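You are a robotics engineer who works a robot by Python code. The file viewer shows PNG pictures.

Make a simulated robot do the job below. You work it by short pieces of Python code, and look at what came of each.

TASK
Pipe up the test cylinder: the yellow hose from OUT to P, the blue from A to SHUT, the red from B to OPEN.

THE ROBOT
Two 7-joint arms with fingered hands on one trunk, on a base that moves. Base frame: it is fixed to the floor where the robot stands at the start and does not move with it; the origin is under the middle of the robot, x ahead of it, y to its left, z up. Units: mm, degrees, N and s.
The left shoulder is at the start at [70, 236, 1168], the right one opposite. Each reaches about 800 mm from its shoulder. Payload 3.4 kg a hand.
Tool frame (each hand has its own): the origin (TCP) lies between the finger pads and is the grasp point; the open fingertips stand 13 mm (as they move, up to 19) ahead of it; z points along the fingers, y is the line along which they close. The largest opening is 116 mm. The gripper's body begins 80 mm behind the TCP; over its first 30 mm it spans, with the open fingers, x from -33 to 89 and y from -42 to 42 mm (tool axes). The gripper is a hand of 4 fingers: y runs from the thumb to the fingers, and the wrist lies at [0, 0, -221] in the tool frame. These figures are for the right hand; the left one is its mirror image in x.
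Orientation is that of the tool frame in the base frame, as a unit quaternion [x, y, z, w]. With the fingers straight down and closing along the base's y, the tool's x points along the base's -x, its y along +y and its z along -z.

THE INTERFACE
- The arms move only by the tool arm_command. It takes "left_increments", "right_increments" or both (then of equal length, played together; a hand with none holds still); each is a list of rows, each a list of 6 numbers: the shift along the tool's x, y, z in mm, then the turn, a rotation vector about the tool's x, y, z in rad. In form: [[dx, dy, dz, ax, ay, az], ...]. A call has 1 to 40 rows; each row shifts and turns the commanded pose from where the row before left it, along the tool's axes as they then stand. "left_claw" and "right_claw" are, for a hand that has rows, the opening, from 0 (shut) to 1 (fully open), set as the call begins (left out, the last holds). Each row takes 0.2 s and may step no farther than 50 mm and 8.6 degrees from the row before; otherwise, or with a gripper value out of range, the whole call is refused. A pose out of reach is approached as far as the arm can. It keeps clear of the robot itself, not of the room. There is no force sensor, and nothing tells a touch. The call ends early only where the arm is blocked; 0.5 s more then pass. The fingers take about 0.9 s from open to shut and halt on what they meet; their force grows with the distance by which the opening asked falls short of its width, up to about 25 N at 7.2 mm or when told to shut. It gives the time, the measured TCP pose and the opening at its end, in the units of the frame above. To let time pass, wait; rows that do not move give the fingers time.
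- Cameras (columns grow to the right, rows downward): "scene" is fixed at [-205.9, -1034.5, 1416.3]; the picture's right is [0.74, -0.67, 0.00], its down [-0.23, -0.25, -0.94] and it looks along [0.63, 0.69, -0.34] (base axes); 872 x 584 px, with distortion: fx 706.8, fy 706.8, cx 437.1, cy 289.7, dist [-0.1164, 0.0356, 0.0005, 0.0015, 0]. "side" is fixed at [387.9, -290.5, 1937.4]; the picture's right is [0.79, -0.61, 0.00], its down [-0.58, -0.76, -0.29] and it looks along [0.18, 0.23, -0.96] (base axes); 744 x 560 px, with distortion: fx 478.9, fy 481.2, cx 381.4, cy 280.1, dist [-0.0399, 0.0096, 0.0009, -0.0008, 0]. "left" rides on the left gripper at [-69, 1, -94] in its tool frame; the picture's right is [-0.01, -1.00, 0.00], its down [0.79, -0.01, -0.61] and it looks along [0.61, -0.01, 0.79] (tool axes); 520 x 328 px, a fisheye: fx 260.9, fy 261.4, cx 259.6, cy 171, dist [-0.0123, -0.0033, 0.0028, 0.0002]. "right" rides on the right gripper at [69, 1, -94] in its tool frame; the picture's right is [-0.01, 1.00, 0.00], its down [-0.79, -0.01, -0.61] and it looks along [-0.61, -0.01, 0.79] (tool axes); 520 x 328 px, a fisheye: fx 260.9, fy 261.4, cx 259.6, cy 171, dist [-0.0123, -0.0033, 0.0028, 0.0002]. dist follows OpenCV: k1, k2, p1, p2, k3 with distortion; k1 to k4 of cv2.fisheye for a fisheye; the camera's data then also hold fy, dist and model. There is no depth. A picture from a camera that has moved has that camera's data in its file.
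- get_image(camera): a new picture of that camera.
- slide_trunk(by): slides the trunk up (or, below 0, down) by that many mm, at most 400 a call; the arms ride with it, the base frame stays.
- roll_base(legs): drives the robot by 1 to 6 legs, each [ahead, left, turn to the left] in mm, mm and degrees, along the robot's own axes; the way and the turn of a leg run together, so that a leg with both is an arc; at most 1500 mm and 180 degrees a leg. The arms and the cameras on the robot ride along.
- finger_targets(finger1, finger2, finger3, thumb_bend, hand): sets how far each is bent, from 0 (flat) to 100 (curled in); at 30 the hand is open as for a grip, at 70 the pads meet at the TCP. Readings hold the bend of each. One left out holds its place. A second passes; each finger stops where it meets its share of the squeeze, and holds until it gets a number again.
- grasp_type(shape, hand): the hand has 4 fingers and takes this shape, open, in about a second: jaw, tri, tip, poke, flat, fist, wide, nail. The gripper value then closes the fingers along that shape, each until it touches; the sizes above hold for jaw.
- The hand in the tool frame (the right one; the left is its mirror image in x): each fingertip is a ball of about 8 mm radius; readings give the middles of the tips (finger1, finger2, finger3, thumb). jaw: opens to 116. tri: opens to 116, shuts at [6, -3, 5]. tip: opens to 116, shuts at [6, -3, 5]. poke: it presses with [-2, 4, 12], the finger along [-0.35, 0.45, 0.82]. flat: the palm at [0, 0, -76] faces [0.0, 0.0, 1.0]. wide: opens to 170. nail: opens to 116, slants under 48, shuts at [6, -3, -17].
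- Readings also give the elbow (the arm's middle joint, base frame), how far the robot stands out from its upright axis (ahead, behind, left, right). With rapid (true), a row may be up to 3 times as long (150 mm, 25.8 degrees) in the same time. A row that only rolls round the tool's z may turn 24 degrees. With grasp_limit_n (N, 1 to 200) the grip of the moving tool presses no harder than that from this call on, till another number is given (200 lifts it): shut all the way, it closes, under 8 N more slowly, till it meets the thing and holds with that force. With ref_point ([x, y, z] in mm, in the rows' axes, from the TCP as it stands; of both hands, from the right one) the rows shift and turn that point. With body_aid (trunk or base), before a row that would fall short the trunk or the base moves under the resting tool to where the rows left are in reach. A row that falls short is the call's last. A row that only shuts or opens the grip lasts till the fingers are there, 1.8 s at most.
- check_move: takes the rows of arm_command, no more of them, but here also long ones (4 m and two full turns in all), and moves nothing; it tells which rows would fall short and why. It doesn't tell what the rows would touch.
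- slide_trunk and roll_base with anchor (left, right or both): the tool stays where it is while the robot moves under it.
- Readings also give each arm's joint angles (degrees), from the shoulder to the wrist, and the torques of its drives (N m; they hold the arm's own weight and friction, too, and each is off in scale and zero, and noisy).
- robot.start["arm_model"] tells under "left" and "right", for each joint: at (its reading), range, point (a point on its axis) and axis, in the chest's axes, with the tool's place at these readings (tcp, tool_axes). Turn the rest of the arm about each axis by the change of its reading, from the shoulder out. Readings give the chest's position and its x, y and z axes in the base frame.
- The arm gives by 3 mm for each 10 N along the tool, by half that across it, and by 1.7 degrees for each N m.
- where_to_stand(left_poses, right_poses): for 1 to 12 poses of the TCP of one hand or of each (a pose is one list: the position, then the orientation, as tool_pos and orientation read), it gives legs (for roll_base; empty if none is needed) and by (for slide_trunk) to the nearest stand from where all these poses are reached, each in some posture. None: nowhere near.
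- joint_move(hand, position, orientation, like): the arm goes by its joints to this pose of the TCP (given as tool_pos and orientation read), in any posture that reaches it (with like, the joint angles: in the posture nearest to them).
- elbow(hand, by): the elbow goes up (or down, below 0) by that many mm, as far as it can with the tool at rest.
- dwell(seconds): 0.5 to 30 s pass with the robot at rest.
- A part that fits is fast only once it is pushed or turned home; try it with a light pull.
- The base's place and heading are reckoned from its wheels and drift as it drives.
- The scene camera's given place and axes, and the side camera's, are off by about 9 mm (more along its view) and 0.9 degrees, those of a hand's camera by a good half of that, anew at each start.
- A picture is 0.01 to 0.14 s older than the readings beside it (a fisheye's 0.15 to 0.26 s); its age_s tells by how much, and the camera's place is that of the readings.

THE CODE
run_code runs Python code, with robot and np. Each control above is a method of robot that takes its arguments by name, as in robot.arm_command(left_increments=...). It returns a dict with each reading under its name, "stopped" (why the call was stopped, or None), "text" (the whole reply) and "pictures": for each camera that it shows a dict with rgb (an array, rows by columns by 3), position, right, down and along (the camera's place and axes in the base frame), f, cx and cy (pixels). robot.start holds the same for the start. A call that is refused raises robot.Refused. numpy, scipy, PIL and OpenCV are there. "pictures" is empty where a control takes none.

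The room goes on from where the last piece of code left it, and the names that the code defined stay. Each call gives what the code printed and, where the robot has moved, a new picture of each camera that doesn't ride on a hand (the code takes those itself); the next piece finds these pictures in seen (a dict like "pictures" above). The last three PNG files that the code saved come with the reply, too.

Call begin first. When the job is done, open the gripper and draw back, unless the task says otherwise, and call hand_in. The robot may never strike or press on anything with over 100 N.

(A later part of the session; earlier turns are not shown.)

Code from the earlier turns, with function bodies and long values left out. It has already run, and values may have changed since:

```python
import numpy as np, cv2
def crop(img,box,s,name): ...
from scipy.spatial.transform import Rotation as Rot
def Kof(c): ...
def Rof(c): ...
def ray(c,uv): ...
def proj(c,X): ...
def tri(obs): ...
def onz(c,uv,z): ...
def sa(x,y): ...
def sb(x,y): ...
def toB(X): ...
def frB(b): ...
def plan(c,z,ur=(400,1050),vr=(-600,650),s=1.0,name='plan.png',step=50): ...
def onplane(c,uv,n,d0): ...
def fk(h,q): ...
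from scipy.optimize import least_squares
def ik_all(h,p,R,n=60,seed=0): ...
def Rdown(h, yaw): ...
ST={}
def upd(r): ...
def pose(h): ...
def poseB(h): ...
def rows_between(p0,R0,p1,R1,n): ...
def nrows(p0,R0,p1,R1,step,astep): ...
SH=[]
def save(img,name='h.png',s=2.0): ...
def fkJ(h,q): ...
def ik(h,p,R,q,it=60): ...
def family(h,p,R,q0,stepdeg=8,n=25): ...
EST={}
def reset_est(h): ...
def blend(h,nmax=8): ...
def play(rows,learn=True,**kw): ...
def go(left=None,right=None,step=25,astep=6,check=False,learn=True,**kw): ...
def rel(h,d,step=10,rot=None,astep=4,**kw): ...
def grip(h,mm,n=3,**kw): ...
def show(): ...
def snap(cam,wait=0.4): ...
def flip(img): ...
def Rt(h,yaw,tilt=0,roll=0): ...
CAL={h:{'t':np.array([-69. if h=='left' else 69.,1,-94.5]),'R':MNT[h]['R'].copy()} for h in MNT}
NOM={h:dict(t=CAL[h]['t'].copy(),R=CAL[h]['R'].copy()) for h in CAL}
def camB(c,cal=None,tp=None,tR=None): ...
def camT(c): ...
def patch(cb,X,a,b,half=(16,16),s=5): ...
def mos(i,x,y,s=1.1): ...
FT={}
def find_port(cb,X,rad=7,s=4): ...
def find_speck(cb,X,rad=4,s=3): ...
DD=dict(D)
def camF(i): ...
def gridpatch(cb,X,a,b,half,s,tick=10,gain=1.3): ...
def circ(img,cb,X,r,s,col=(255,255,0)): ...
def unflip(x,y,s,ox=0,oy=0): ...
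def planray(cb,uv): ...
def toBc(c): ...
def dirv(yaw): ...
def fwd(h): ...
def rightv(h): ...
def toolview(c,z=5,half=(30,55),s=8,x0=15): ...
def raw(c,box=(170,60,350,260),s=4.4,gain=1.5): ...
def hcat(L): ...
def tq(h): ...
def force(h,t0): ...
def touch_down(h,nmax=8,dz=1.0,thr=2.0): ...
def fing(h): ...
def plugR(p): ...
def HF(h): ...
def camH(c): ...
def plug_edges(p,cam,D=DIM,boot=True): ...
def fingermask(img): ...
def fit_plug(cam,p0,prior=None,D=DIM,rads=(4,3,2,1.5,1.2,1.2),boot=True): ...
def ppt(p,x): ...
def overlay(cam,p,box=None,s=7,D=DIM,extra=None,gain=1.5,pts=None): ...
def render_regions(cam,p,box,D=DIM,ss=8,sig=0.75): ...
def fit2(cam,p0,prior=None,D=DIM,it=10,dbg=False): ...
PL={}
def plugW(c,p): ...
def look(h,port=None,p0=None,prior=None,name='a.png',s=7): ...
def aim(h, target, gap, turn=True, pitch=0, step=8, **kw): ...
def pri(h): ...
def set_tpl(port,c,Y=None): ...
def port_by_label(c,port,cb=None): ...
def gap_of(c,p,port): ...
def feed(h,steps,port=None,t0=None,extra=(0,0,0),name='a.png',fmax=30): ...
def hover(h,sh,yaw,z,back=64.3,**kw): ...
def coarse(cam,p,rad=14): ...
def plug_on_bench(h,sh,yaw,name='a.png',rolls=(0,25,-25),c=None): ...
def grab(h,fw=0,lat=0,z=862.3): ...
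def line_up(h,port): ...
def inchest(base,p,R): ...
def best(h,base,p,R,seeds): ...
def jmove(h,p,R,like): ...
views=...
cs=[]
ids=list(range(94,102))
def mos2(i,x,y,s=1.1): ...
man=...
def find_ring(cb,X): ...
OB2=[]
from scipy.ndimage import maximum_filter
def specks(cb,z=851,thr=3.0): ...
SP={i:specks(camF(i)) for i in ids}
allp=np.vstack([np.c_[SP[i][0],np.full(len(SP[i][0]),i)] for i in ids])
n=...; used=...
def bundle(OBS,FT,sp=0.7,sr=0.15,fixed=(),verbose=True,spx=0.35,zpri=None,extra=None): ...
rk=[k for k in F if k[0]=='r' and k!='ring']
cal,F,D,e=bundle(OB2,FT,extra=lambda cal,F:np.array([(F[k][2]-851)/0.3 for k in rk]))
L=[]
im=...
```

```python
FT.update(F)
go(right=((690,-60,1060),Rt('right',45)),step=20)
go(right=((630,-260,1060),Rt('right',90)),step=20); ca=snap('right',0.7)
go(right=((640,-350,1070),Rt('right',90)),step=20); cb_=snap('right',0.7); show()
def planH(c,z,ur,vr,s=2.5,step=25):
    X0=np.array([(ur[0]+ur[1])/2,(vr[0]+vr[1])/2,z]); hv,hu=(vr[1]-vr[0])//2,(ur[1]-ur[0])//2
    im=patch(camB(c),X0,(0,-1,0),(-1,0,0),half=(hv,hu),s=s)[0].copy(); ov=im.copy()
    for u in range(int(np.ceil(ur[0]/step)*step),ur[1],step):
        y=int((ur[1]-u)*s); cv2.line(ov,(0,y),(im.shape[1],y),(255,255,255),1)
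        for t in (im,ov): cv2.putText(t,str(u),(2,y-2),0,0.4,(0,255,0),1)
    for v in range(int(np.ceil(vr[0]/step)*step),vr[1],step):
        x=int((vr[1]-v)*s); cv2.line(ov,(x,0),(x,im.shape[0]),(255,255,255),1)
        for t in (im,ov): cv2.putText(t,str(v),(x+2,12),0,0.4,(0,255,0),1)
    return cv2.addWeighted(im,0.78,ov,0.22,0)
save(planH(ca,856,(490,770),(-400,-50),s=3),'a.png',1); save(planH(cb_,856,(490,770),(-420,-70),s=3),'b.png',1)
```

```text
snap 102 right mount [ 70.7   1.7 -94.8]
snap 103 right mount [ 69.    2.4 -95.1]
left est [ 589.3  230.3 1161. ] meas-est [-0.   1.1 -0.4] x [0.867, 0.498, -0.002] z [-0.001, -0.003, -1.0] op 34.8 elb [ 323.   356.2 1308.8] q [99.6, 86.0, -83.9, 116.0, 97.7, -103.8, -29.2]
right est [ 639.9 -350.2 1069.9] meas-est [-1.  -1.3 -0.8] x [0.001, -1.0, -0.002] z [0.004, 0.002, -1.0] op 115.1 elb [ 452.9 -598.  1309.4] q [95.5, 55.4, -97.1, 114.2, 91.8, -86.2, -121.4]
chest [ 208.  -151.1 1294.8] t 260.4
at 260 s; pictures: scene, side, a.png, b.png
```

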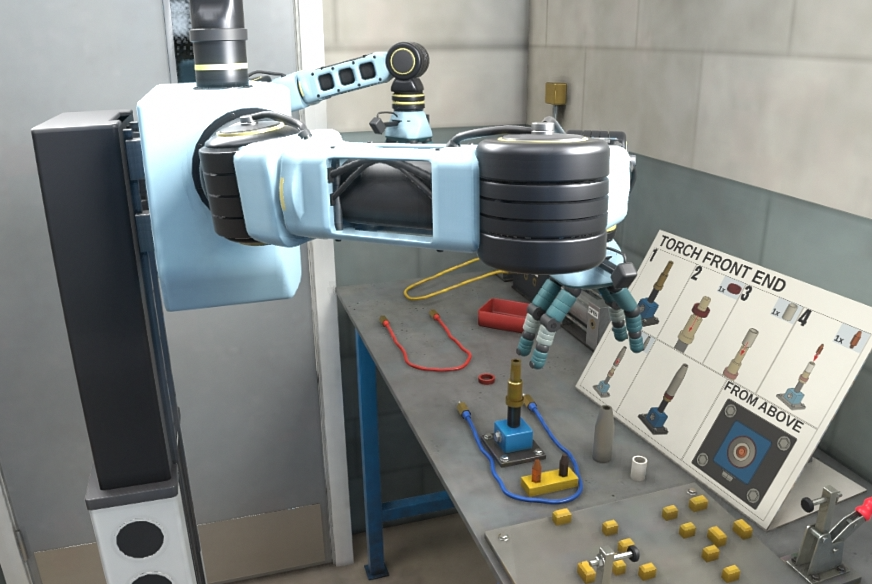

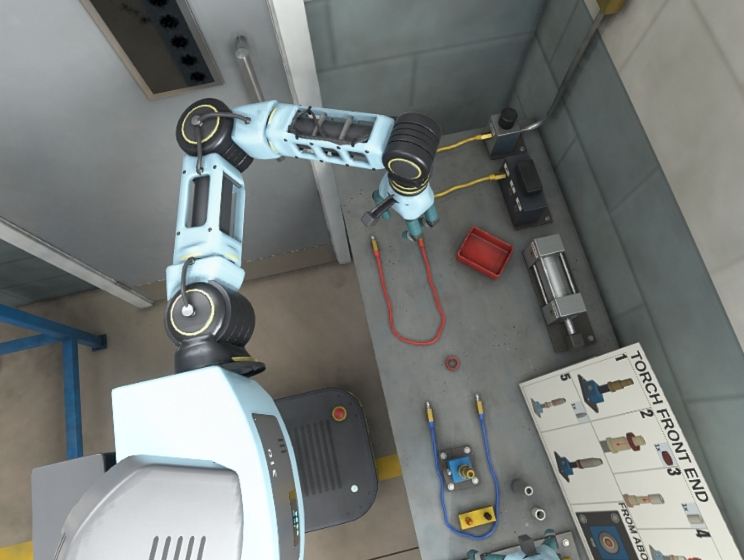

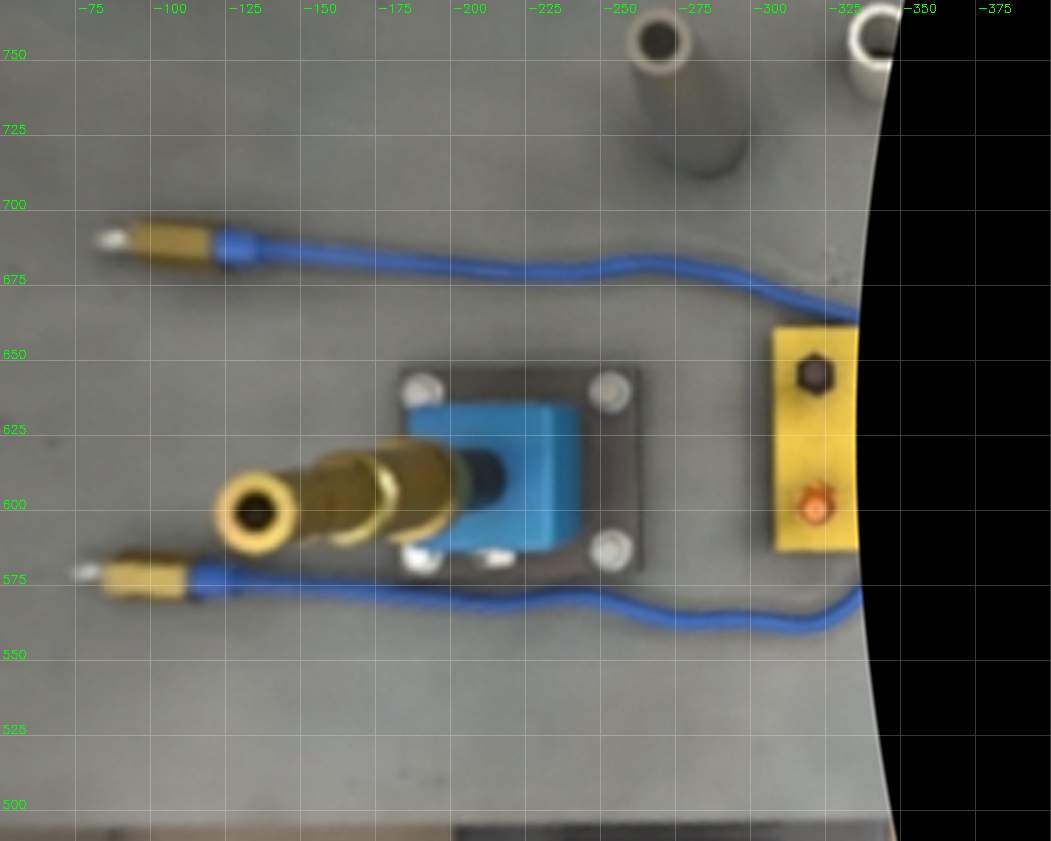

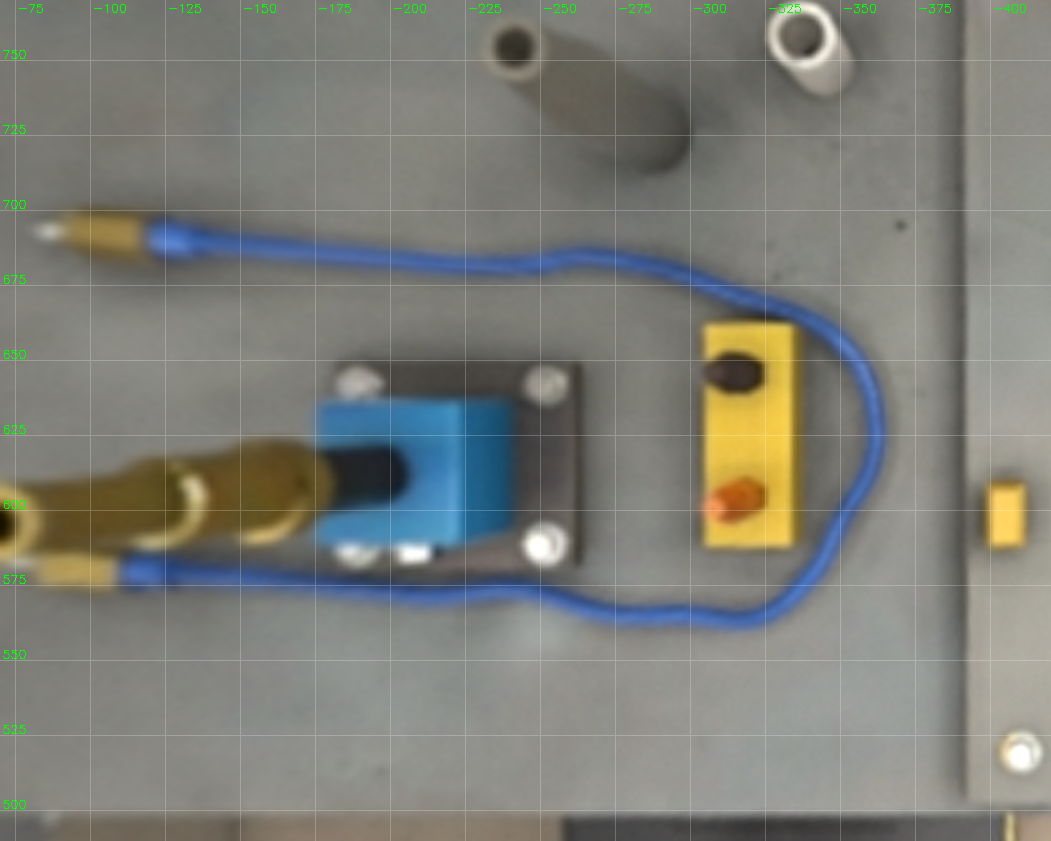

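```python
go(right=((660,-400,1060),Rt('right',100)),step=20)
go(left=((570,-60,1040),Rt('left',84)),step=25,left_claw=24/116); show()
go(left=((574,-105,920),Rt('left',84)),step=15); show()
sh,yaw,c=plug_on_bench('left',(578,-89),87)
c=snap('right'); save(flip(c['rgb']),'b.png',2.2)
```

```text
left est [ 570.1  -60.2 1039.9] meas-est [ 0.8 -1.3 -1.1] x [0.1, 0.995, 0.005] z [-0.001, 0.006, -1.0] op 22.8 elb [ 505.7  235.4 1276.8] q [87.5, 39.1, -93.2, 122.4, 85.7, -87.3, 77.6]
right est [ 659.5 -400.4 1059.5] meas-est [-1.6 -1.5 -1.3] x [0.171, -0.985, -0.005] z [-0.004, 0.005, -1.0] op 115.1 elb [ 437.4 -612.5 1301.1] q [94.3, 60.5, -96.7, 109.2, 91.2, -86.4, -141.1]
chest [ 208.8 -151.8 1290.2] t 264.9
left est [ 574.2 -104.8  919.8] meas-est [ 1.2  1.3 -1.2] x [0.1, 0.995, 0.005] z [-0.001, 0.006, -1.0] op 22.8 elb [ 521.4  184.3 1220.8] q [75.1, 27.0, -102.5, 108.5, 70.6, -76.7, 79.5]
right est [ 659.4 -400.7 1059.4] meas-est [-0.4 -2.  -0.8] x [0.171, -0.985, -0.005] z [-0.004, 0.005, -1.0] op 115.1 elb [ 436.6 -610.4 1301.1] q [94.1, 60.4, -96.8, 109.2, 91.0, -86.2, -141.1]
chest [ 207.9 -152.6 1293.4] t 268.0
snap 104 left mount [-70.7   1.4 -94.8]
plug [ 15.   -5.2 -59.2   0.9  -1.9  -1. ] bootend [-23.3  -5.8 -57.9] world [580.9 -90.4 860.7] yaw 85.0 pt -1.8 rms 0.19
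snap 105 right mount [ 69.   -0.  -94.6]
at 268 s; pictures: scene, side, a.png, b.png
```

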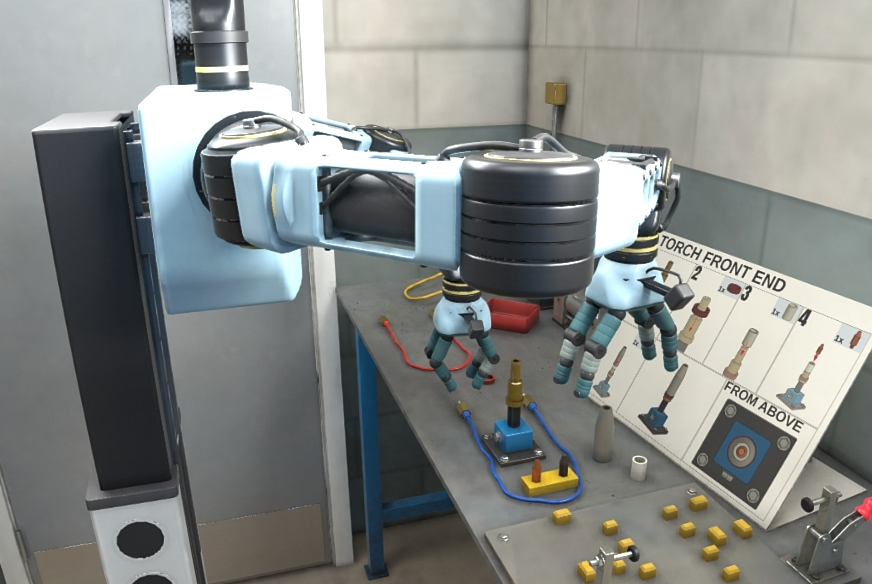

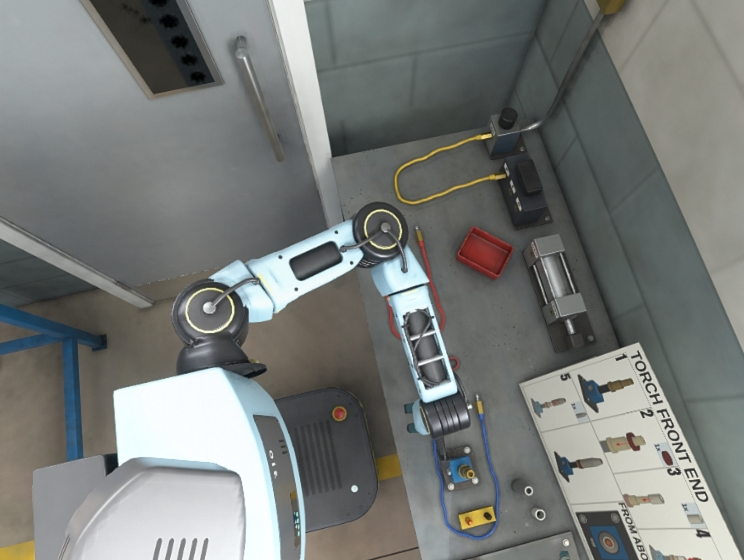

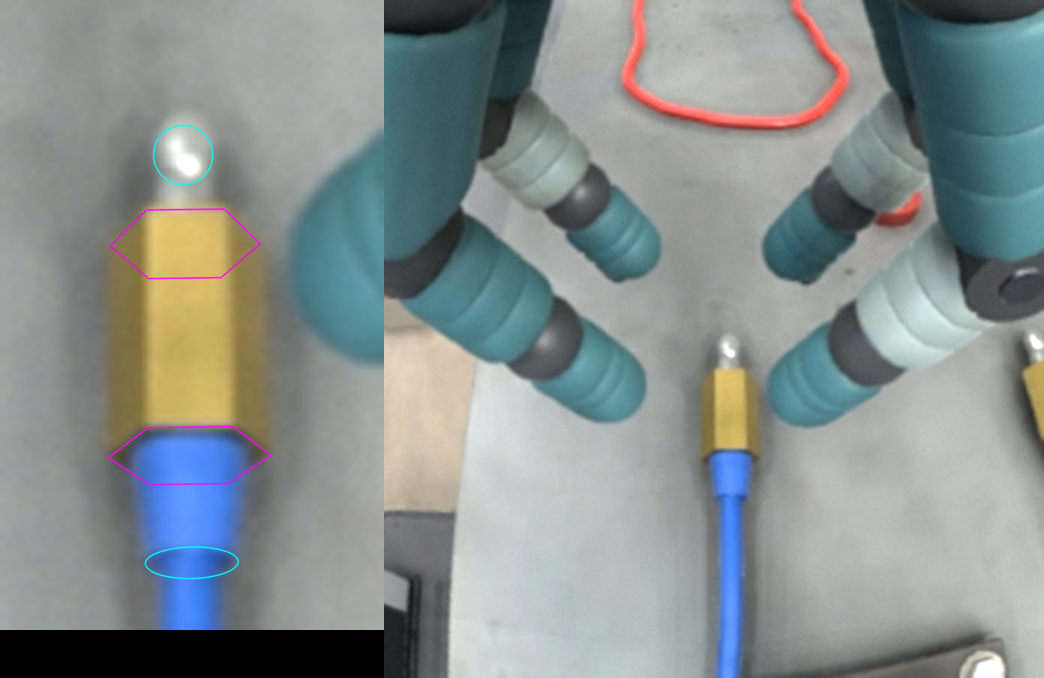

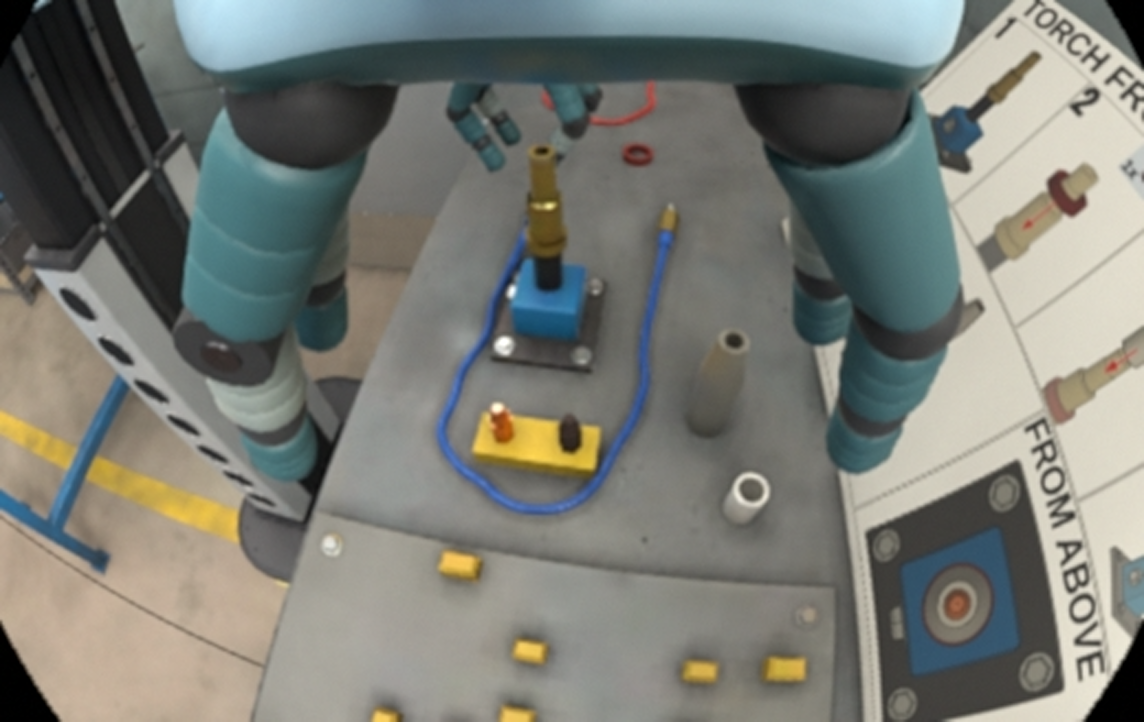

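```python
hover('left',sh,yaw,900,step=10); hover('left',sh,yaw,882,step=6); show()
sh,yaw,c=plug_on_bench('left',sh,yaw,rolls=(0,))
p,info=fit2(camH(c),PL['left']); print(p,plugW(c,p))
save(gridpatch(camH(c),(0,0,851-c['tp'][2]+4),(0,-1,0),(-1,0,0),(60,80),5,tick=10,gain=1.1),'b.png',1)
```

```text
left est [ 575.3 -154.7  881.8] meas-est [ 0.5 -1.6 -1.8] x [0.088, 0.996, 0.002] z [-0.003, 0.002, -1.0] op 22.8 elb [ 526.6  132.4 1192.1] q [69.9, 15.9, -103.0, 96.7, 67.8, -74.9, 81.0]
right est [ 659.3 -401.2 1059.2] meas-est [-0.4 -1.7 -0.6] x [0.171, -0.985, -0.005] z [-0.004, 0.005, -1.0] op 115.1 elb [ 436.6 -610.4 1301.1] q [94.1, 60.4, -96.8, 109.2, 91.0, -86.2, -141.1]
chest [ 207.9 -152.9 1293.4] t 270.8
snap 106 left mount [-66.8   0.9 -95.4]
plug [ 63.4   0.2 -22.4  -0.3  -0.6  -1.4] bootend [ 25.1   0.4 -22. ] world [580.7 -91.5 859.4] yaw 84.6 pt -0.6 rms 0.23
[ 62.9   0.2 -22.   -0.2  -0.8  -1.1] (array([580.6, -92. , 859.8]), array([ 0.1,  1. , -0. ]), np.float64(84.76065870212393), np.float64(-0.7881452160035929))
at 271 s; pictures: scene, side, a.png, b.png
```

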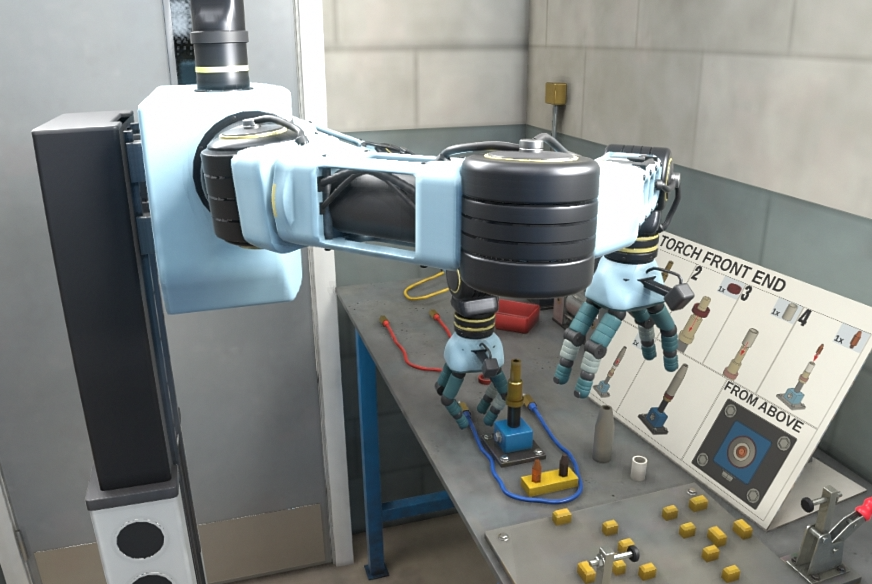

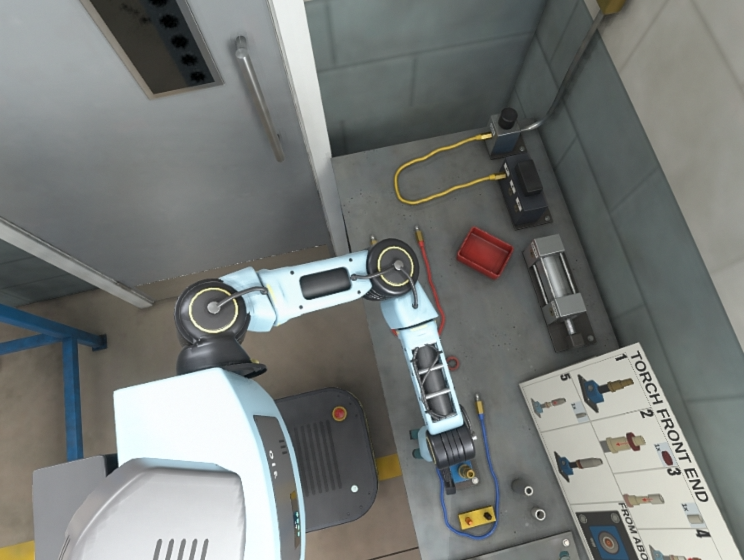

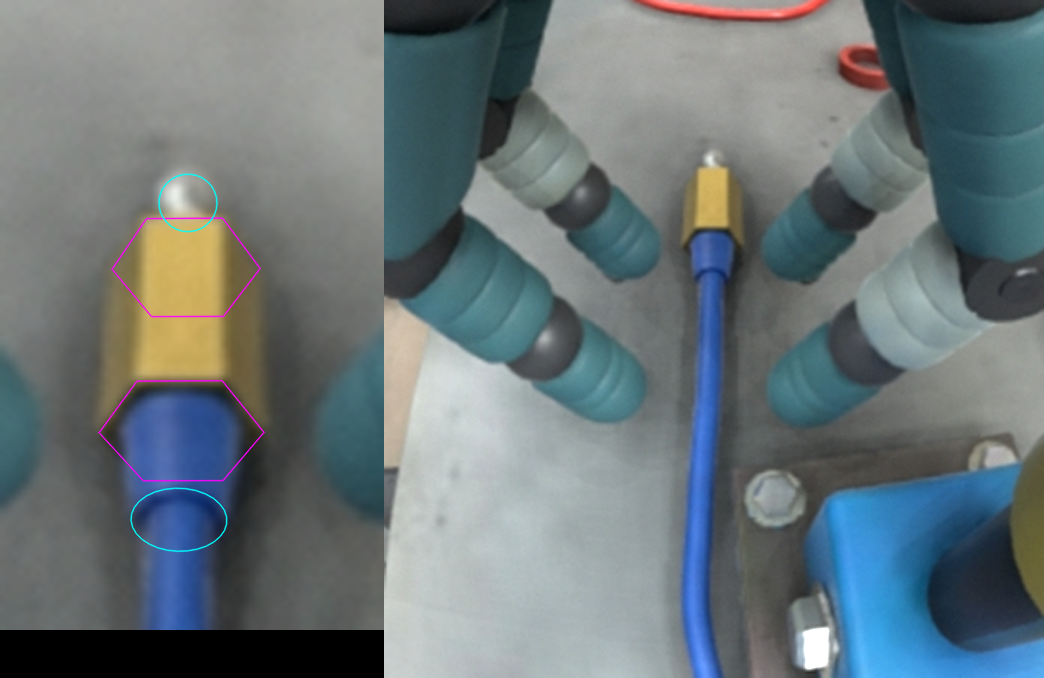

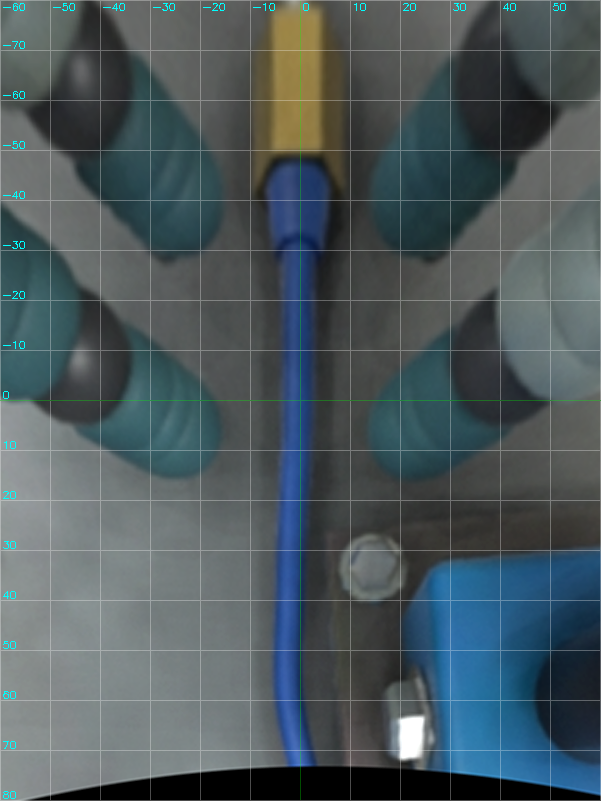

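```python
rel('left',dirv(84.7)*14+[-0.7,0,0],step=5)
go(left=((*EST['left']['p'][:2],869),None),step=5)
touch_down('left',8)
c=snap('left'); save(raw(c,box=(150,40,370,328),s=3,gain=1.2),'a.png',1)
```

```text
[ 576.  -141.   866.9] [0.4 0.1 0.6] [ 1.  -1.6 -1.9]
[ 576.  -141.   865.9] [ 0.3 -0.3  1.1] [ 0.3  0.1 -1.6]
[ 576.  -141.   864.9] [ 0.5  0.7 -0.7] [0.2 0.  0.3]
[ 576.  -141.   863.9] [ 0.5  0.2 -0.1] [0.1 0.7 0.1]
[ 576.  -141.   862.9] [-0.4 -0.2  0.6] [ 0.9 -1.9  1.4]
[ 576.  -141.   861.9] [-0.5 -0.1  1.5] [-0.3 -0.1  5.9]
snap 107 left mount [-69.3   3.  -94.3]
at 277 s; pictures: scene, side, a.png
```

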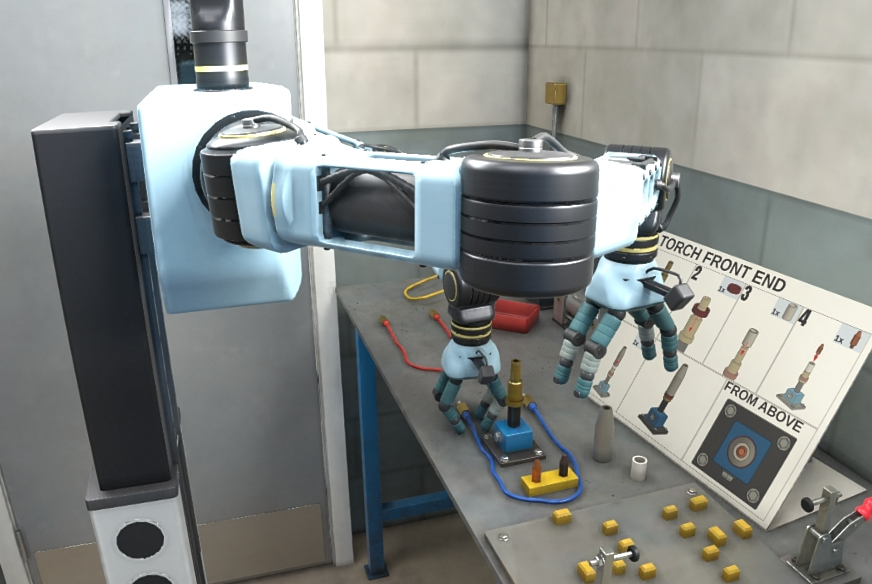

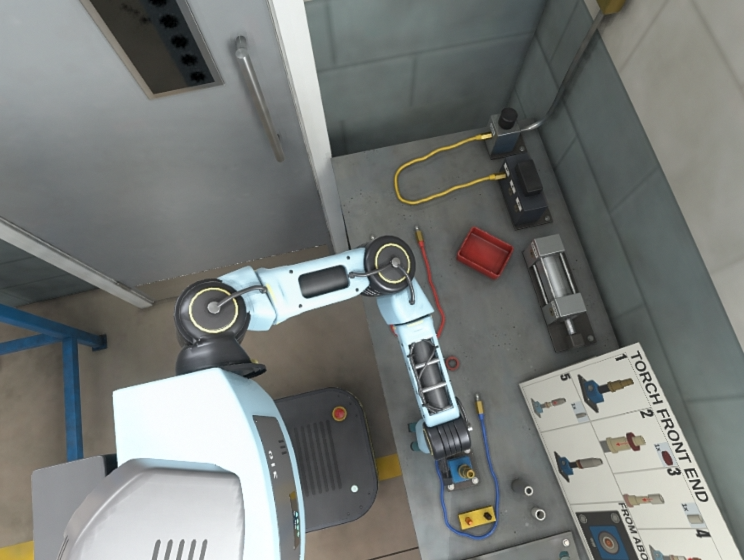

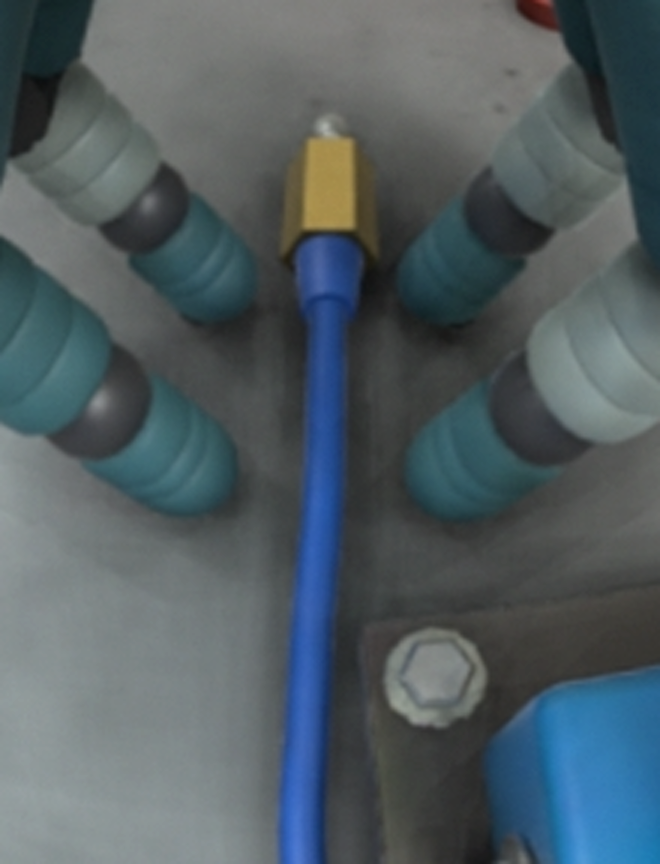

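```python
rel('left',(0,0,0.9),learn=False)
upd(robot.finger_targets(hand='left',finger1=74,thumb_bend=74)); fing('left')
rel('left',(0,0,22),step=5); c0=snap('left')
go(left=((524,-146,885),Rt('left',95)),step=5,astep=2); c1=snap('left')
go(left=((524,-146,865),None),step=5)
grip('left',24,n=4); rel('left',(0,0,12),step=6)
c2=snap('left'); c=snap('right')
save(hcat([raw(a,box=(170,20,350,328),s=2.4,gain=1.2) for a in (c0,c1,c2)]),'a.png',1); save(flip(c['rgb']),'b.png',2.2); show()
```

```text
left 3.8 [[-19.4, 11.9, 3.7], [18.7, 20.0, 5.2], [18.8, -19.2, 4.0], [-18.8, -6.6, 3.2]] [68.0, 62.0, 62.0, 69.0]
snap 108 left mount [-68.5   1.3 -92.9]
snap 109 left mount [-69.1   0.7 -93.9]
snap 110 left mount [-69.2   1.1 -92.6]
snap 111 right mount [ 69.    0.1 -94.6]
left est [ 524.4 -146.   876.7] meas-est [-0.3  0.1  0.1] x [-0.092, 0.996, 0.001] z [-0.002, 0.001, -1.0] op 24.3 elb [ 520.5  148.8 1181.5] q [67.4, 19.0, -105.0, 107.2, 62.2, -76.4, 99.6]
right est [ 659.2 -402.2 1058.8] meas-est [-0.1 -0.7 -0.3] x [0.171, -0.985, -0.005] z [-0.004, 0.005, -1.0] op 115.1 elb [ 436.6 -610.4 1301.1] q [94.2, 60.4, -96.8, 109.2, 91.1, -86.2, -141.1]
chest [ 209.3 -152.7 1292.9] t 285.7
at 286 s; pictures: scene, side, a.png, b.png
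```

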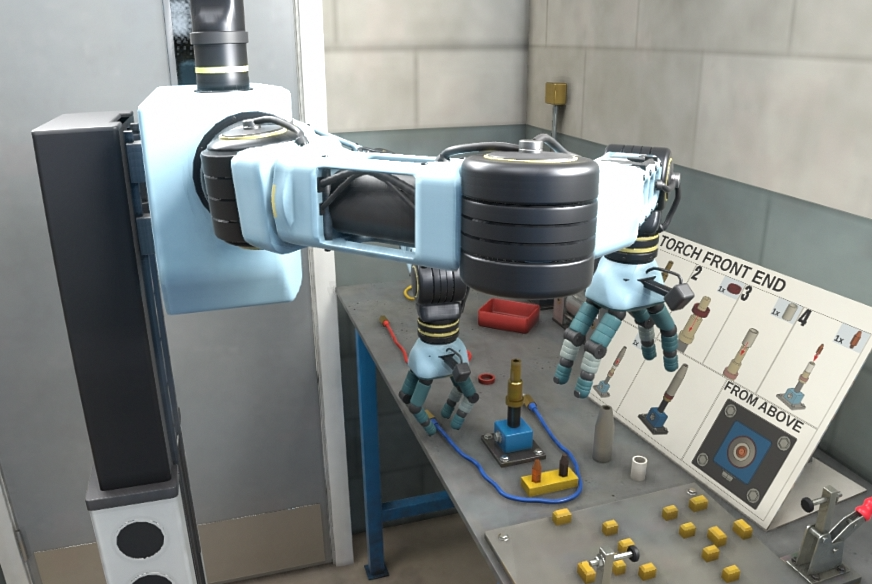

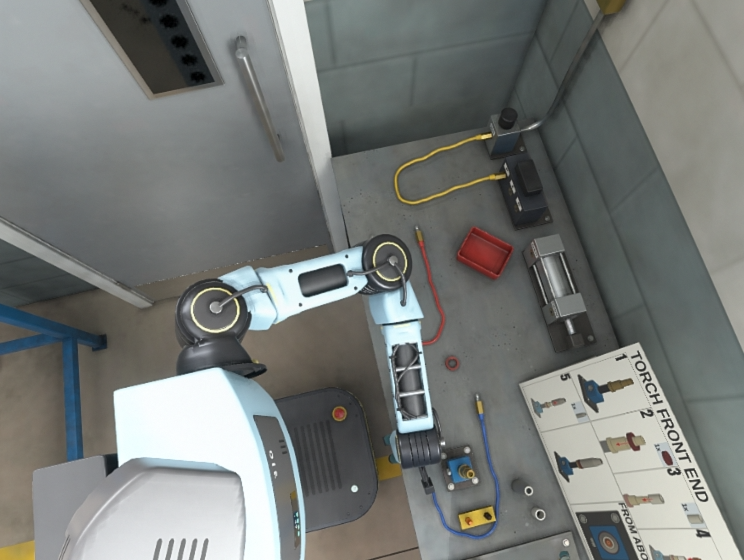

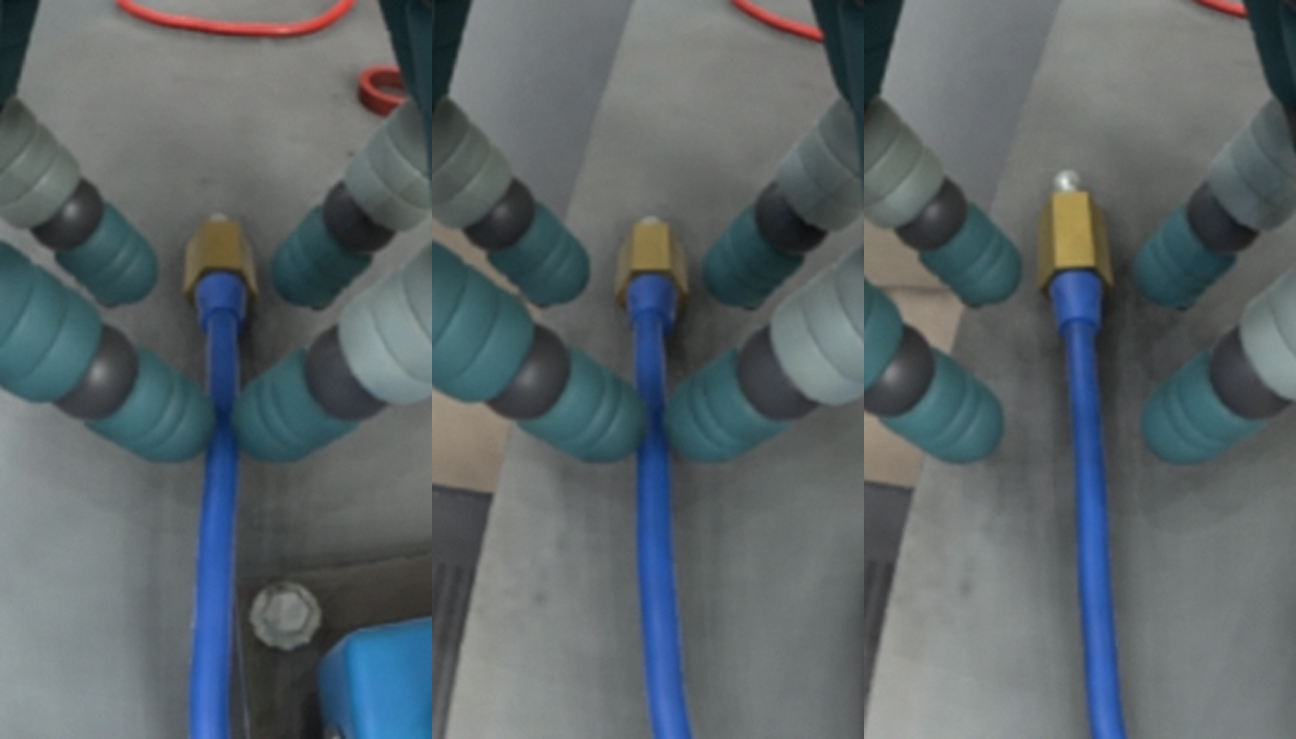

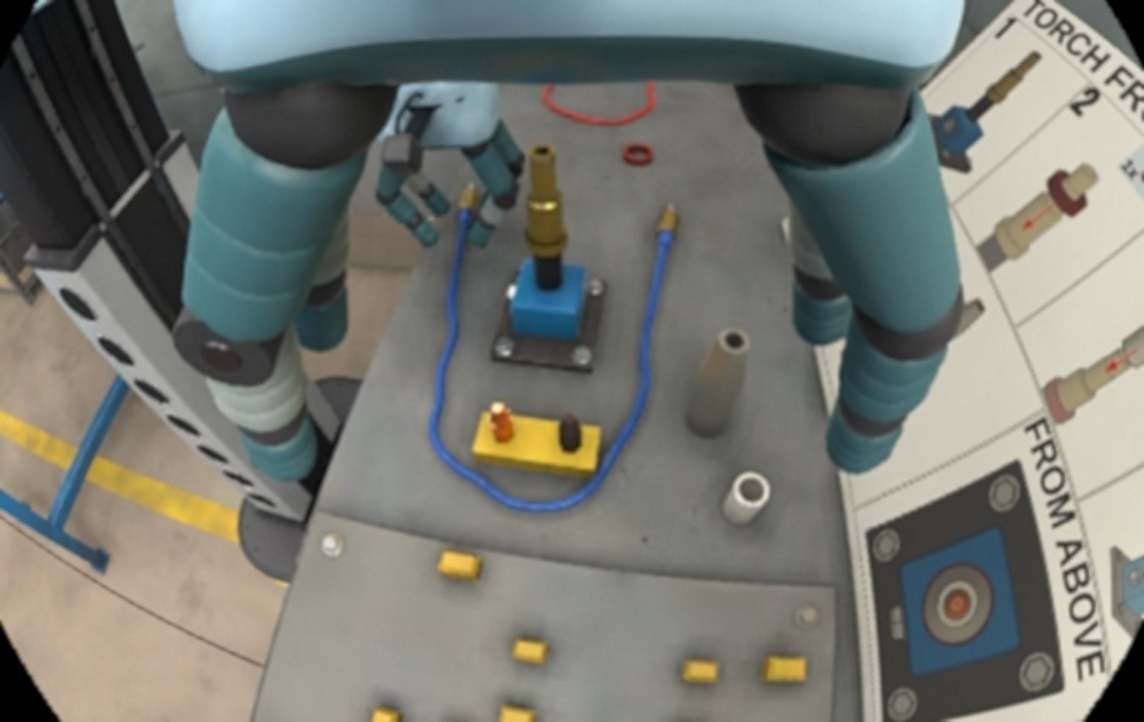

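```python
ZB=858.8
e=EST['left']; sh=e['p']+e['R']@HF('left')@[50,2,0]
sh,yaw,c=plug_on_bench('left',sh,98,c=c2,rolls=(0,),name=None)
hover('left',sh,yaw,876,step=5); hover('left',sh,yaw,867.5,step=5)
sh,yaw,c=plug_on_bench('left',sh,yaw,rolls=(0,))
go(right=((690,-260,1060),Rt('right',90)),right_claw=24/116,step=20)
go(right=((688,-162,1030),Rt('right',87)),step=15); show()
```

```text
plug [ 50.    2.3 -14.9   3.2  -0.1  -1.5] bootend [ 11.8   0.1 -14.8] world [517.6 -96.4 861.8] yaw 98.3 pt -0.0 rms 0.24
snap 112 left mount [-68.3   1.7 -95. ]
plug [61.5  0.7 -7.   0.5 -0.3 -0.4] bootend [23.2  0.4 -6.8] world [517.4 -99.4 860.4] yaw 98.8 pt -0.3 rms 0.26
left est [ 526.6 -160.2  867.2] meas-est [-1.5 -0.1 -0.8] x [-0.147, 0.989, -0.004] z [-0.005, -0.004, -1.0] op 24.3 elb [ 519.2  133.8 1176.7] q [66.8, 16.1, -104.8, 104.0, 62.4, -76.0, 102.7]
right est [ 688.  -161.8 1029.9] meas-est [-0.1  1.4 -0.3] x [-0.051, -0.999, 0.002] z [-0.001, -0.002, -1.0] op 23.6 elb [ 547.5 -431.3 1289.7] q [90.4, 14.7, -96.7, 83.3, 90.9, -83.6, -108.5]
chest [ 209.2 -150.7 1288.3] t 292.4
at 292 s; pictures: scene, side, a.png
```

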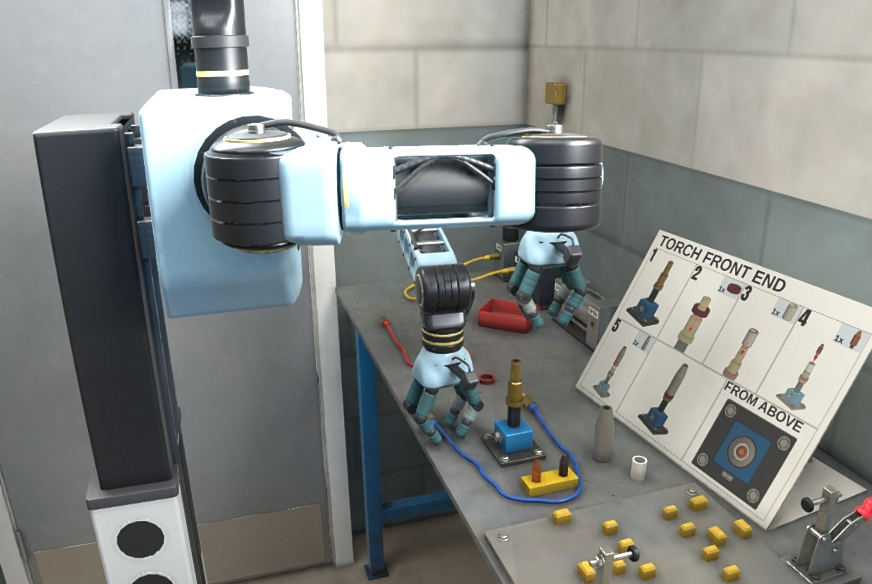

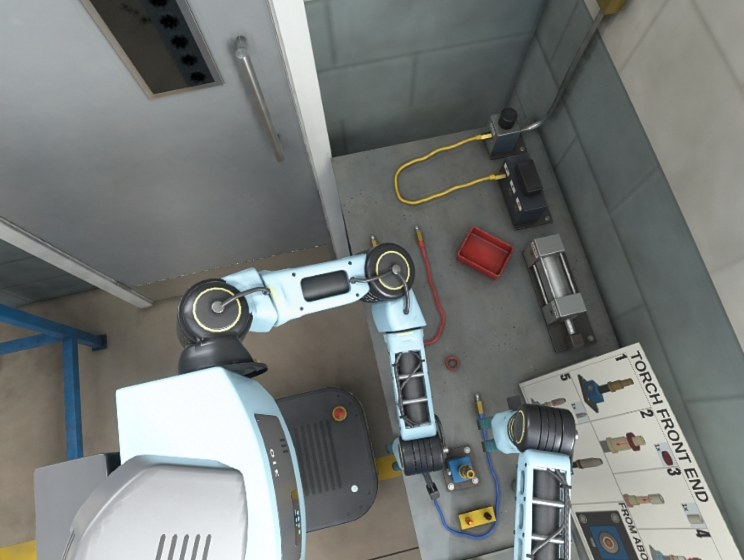

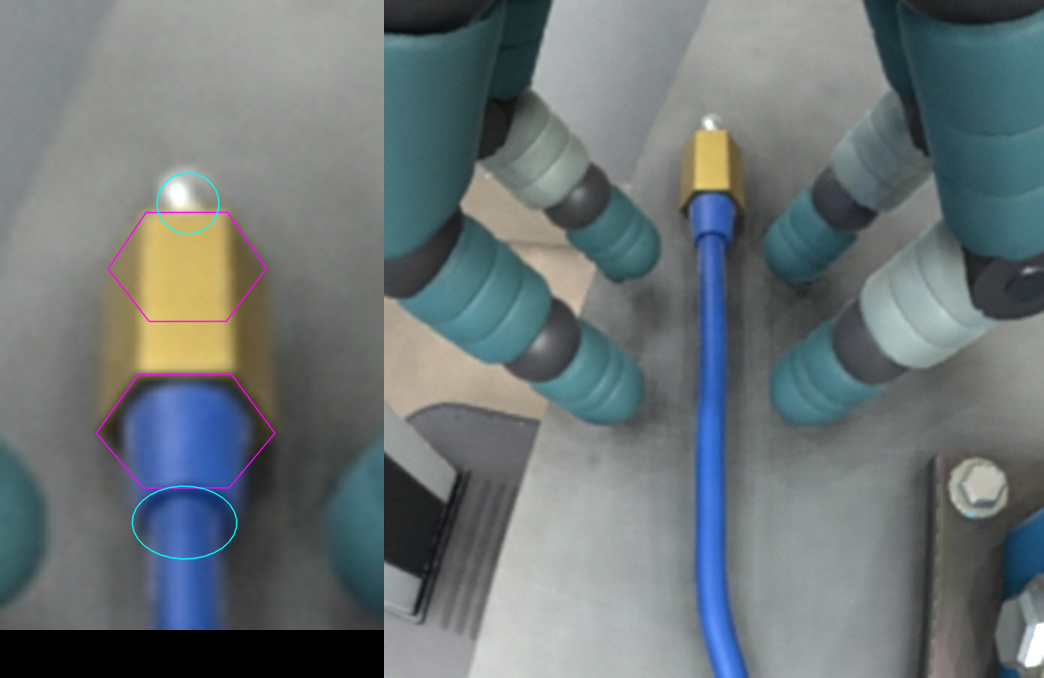

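```python
PLl=PL['left'].copy()
go(right=((687,-160,950),Rt('right',87)),step=12); show()
go(right=((686,-160,895),Rt('right',87)),step=8); show()
shR,yawR,c=plug_on_bench('right',(691,-97),87,rolls=(0,))
```

```text
left est [ 526.4 -160.2  867.1] meas-est [-1.1 -0.1 -0.7] x [-0.146, 0.989, -0.006] z [-0.001, -0.006, -1.0] op 24.3 elb [ 524.7  134.8 1173.2] q [67.2, 16.2, -104.5, 104.6, 62.7, -76.4, 102.9]
right est [ 687.1 -159.8  949.8] meas-est [ 0.5  1.3 -1.3] x [-0.051, -0.999, 0.0] z [0.0, 0.0, -1.0] op 23.6 elb [ 548.8 -419.8 1248.8] q [83.9, 12.6, -102.2, 79.4, 86.3, -75.7, -109.0]
chest [ 209.3 -150.6 1283.8] t 294.5
left est [ 526.3 -160.2  867. ] meas-est [-1.1 -0.1 -0.6] x [-0.146, 0.989, -0.005] z [-0.003, -0.005, -1.0] op 24.3 elb [ 523.5  136.4 1170.4] q [67.2, 16.2, -104.5, 104.6, 62.8, -76.4, 102.9]
right est [ 686.  -159.8  895.2] meas-est [-0.2  1.7  1.6] x [-0.051, -0.999, 0.0] z [0.0, 0.0, -1.0] op 23.6 elb [ 543.1 -408.5 1220.2] q [78.1, 10.2, -104.5, 73.9, 82.6, -71.0, -110.5]
chest [ 209.2 -150.7 1283.7] t 296.6
snap 113 right mount [ 69.3   1.1 -93.8]
plug [ 56.3  -2.3 -36.1  -1.8  -1.4   0.7] bootend [ 18.1  -1.1 -35.1] world [ 691.2 -103.6  859.2] yaw 85.2 pt -1.4 rms 0.21
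at 297 s; pictures: scene, side, a.png
```

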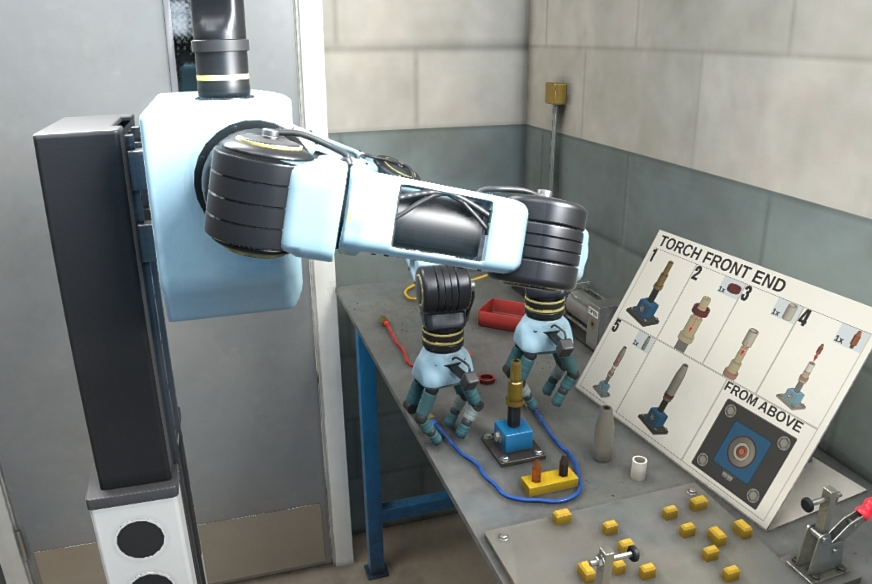

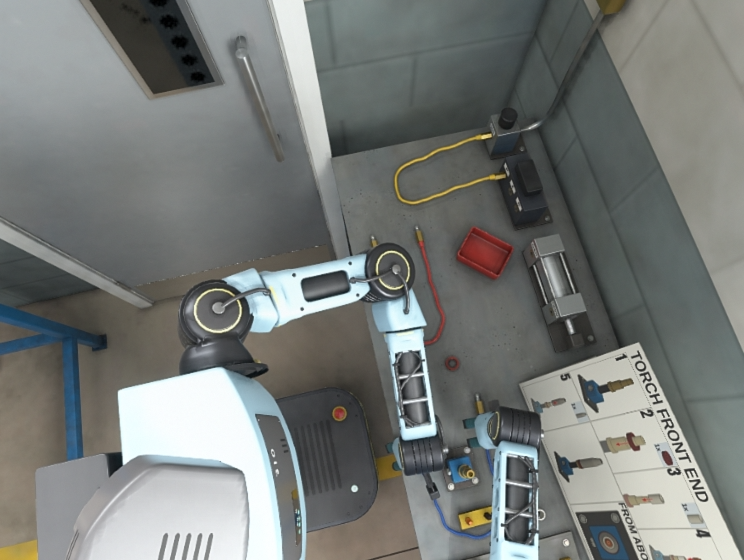

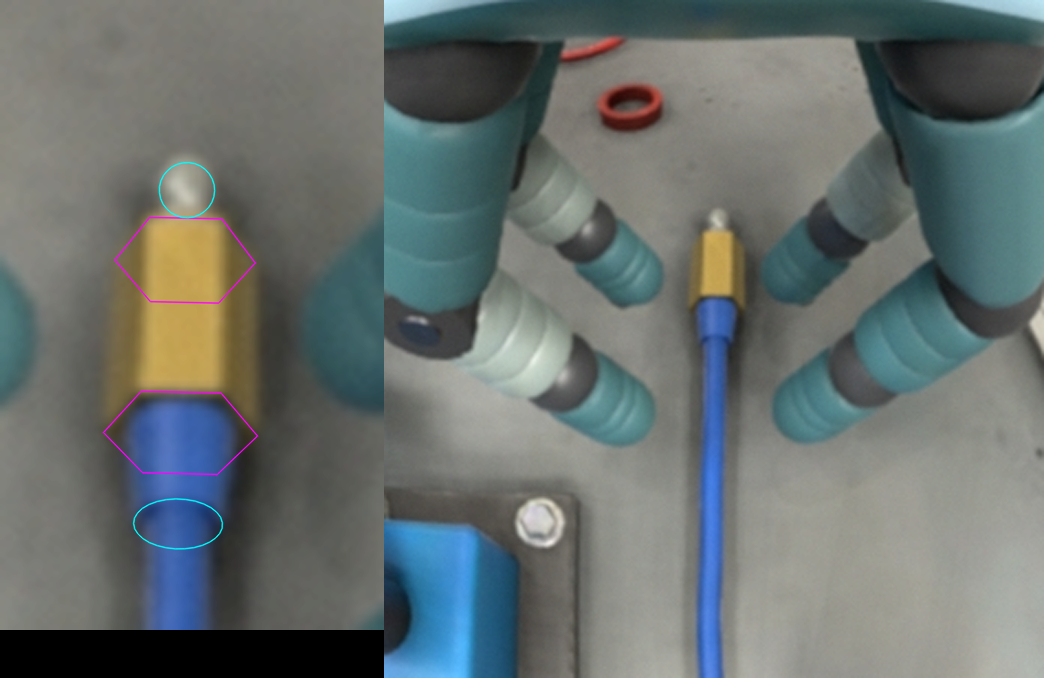

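```python
grip('right',18,n=3)
hover('right',shR,86.5,880,step=5); hover('right',shR,86.5,870,step=4)
shR,yawR,c=plug_on_bench('right',shR,yawR,rolls=(0,))
touch_down('right',9)
c=snap('right'); p,info=fit2(camH(c),PL['right']+[0,0,c['tp'][2]*-1+870,0,0,0],prior=lambda x:np.array([(x[2]+4.2)/0.1,x[4]/0.5])); print(p)
save(raw(c,box=(130,40,390,328),s=3,gain=1.2),'b.png',1)
```

```text
snap 114 right mount [ 69.6   1.4 -93.8]
plug [ 64.8  -0.1 -11.   -1.3  -1.2   0.4] bootend [ 26.5   0.8 -10.1] world [ 691.1 -103.   859.1] yaw 85.2 pt -1.3 rms 0.21
[ 687.1 -167.7  868.1] [-0.2  2.6 -0.7] [-0.5 -1.1  0.2]
[ 687.1 -167.7  867.1] [-1.6  2.2  0.8] [ 0.6  0.5 -0.8]
[ 687.1 -167.7  866.1] [1.3 1.5 0.4] [ 0.8  0.6 -1.2]
[ 687.1 -167.7  865.1] [0.3 2.2 0.4] [-0.2 -1.1  0.2]
[ 687.1 -167.7  864.1] [1.  0.5 0. ] [ 1.   0.8 -0.3]
[ 687.1 -167.7  863.1] [1.  0.5 0.9] [-0.1 -1.9  3.9]
snap 115 right mount [ 69.3   1.4 -94.7]
[64.2  0.2 -4.2 -1.3 -1.2  1.2]
at 304 s; pictures: scene, side, a.png, b.png
```

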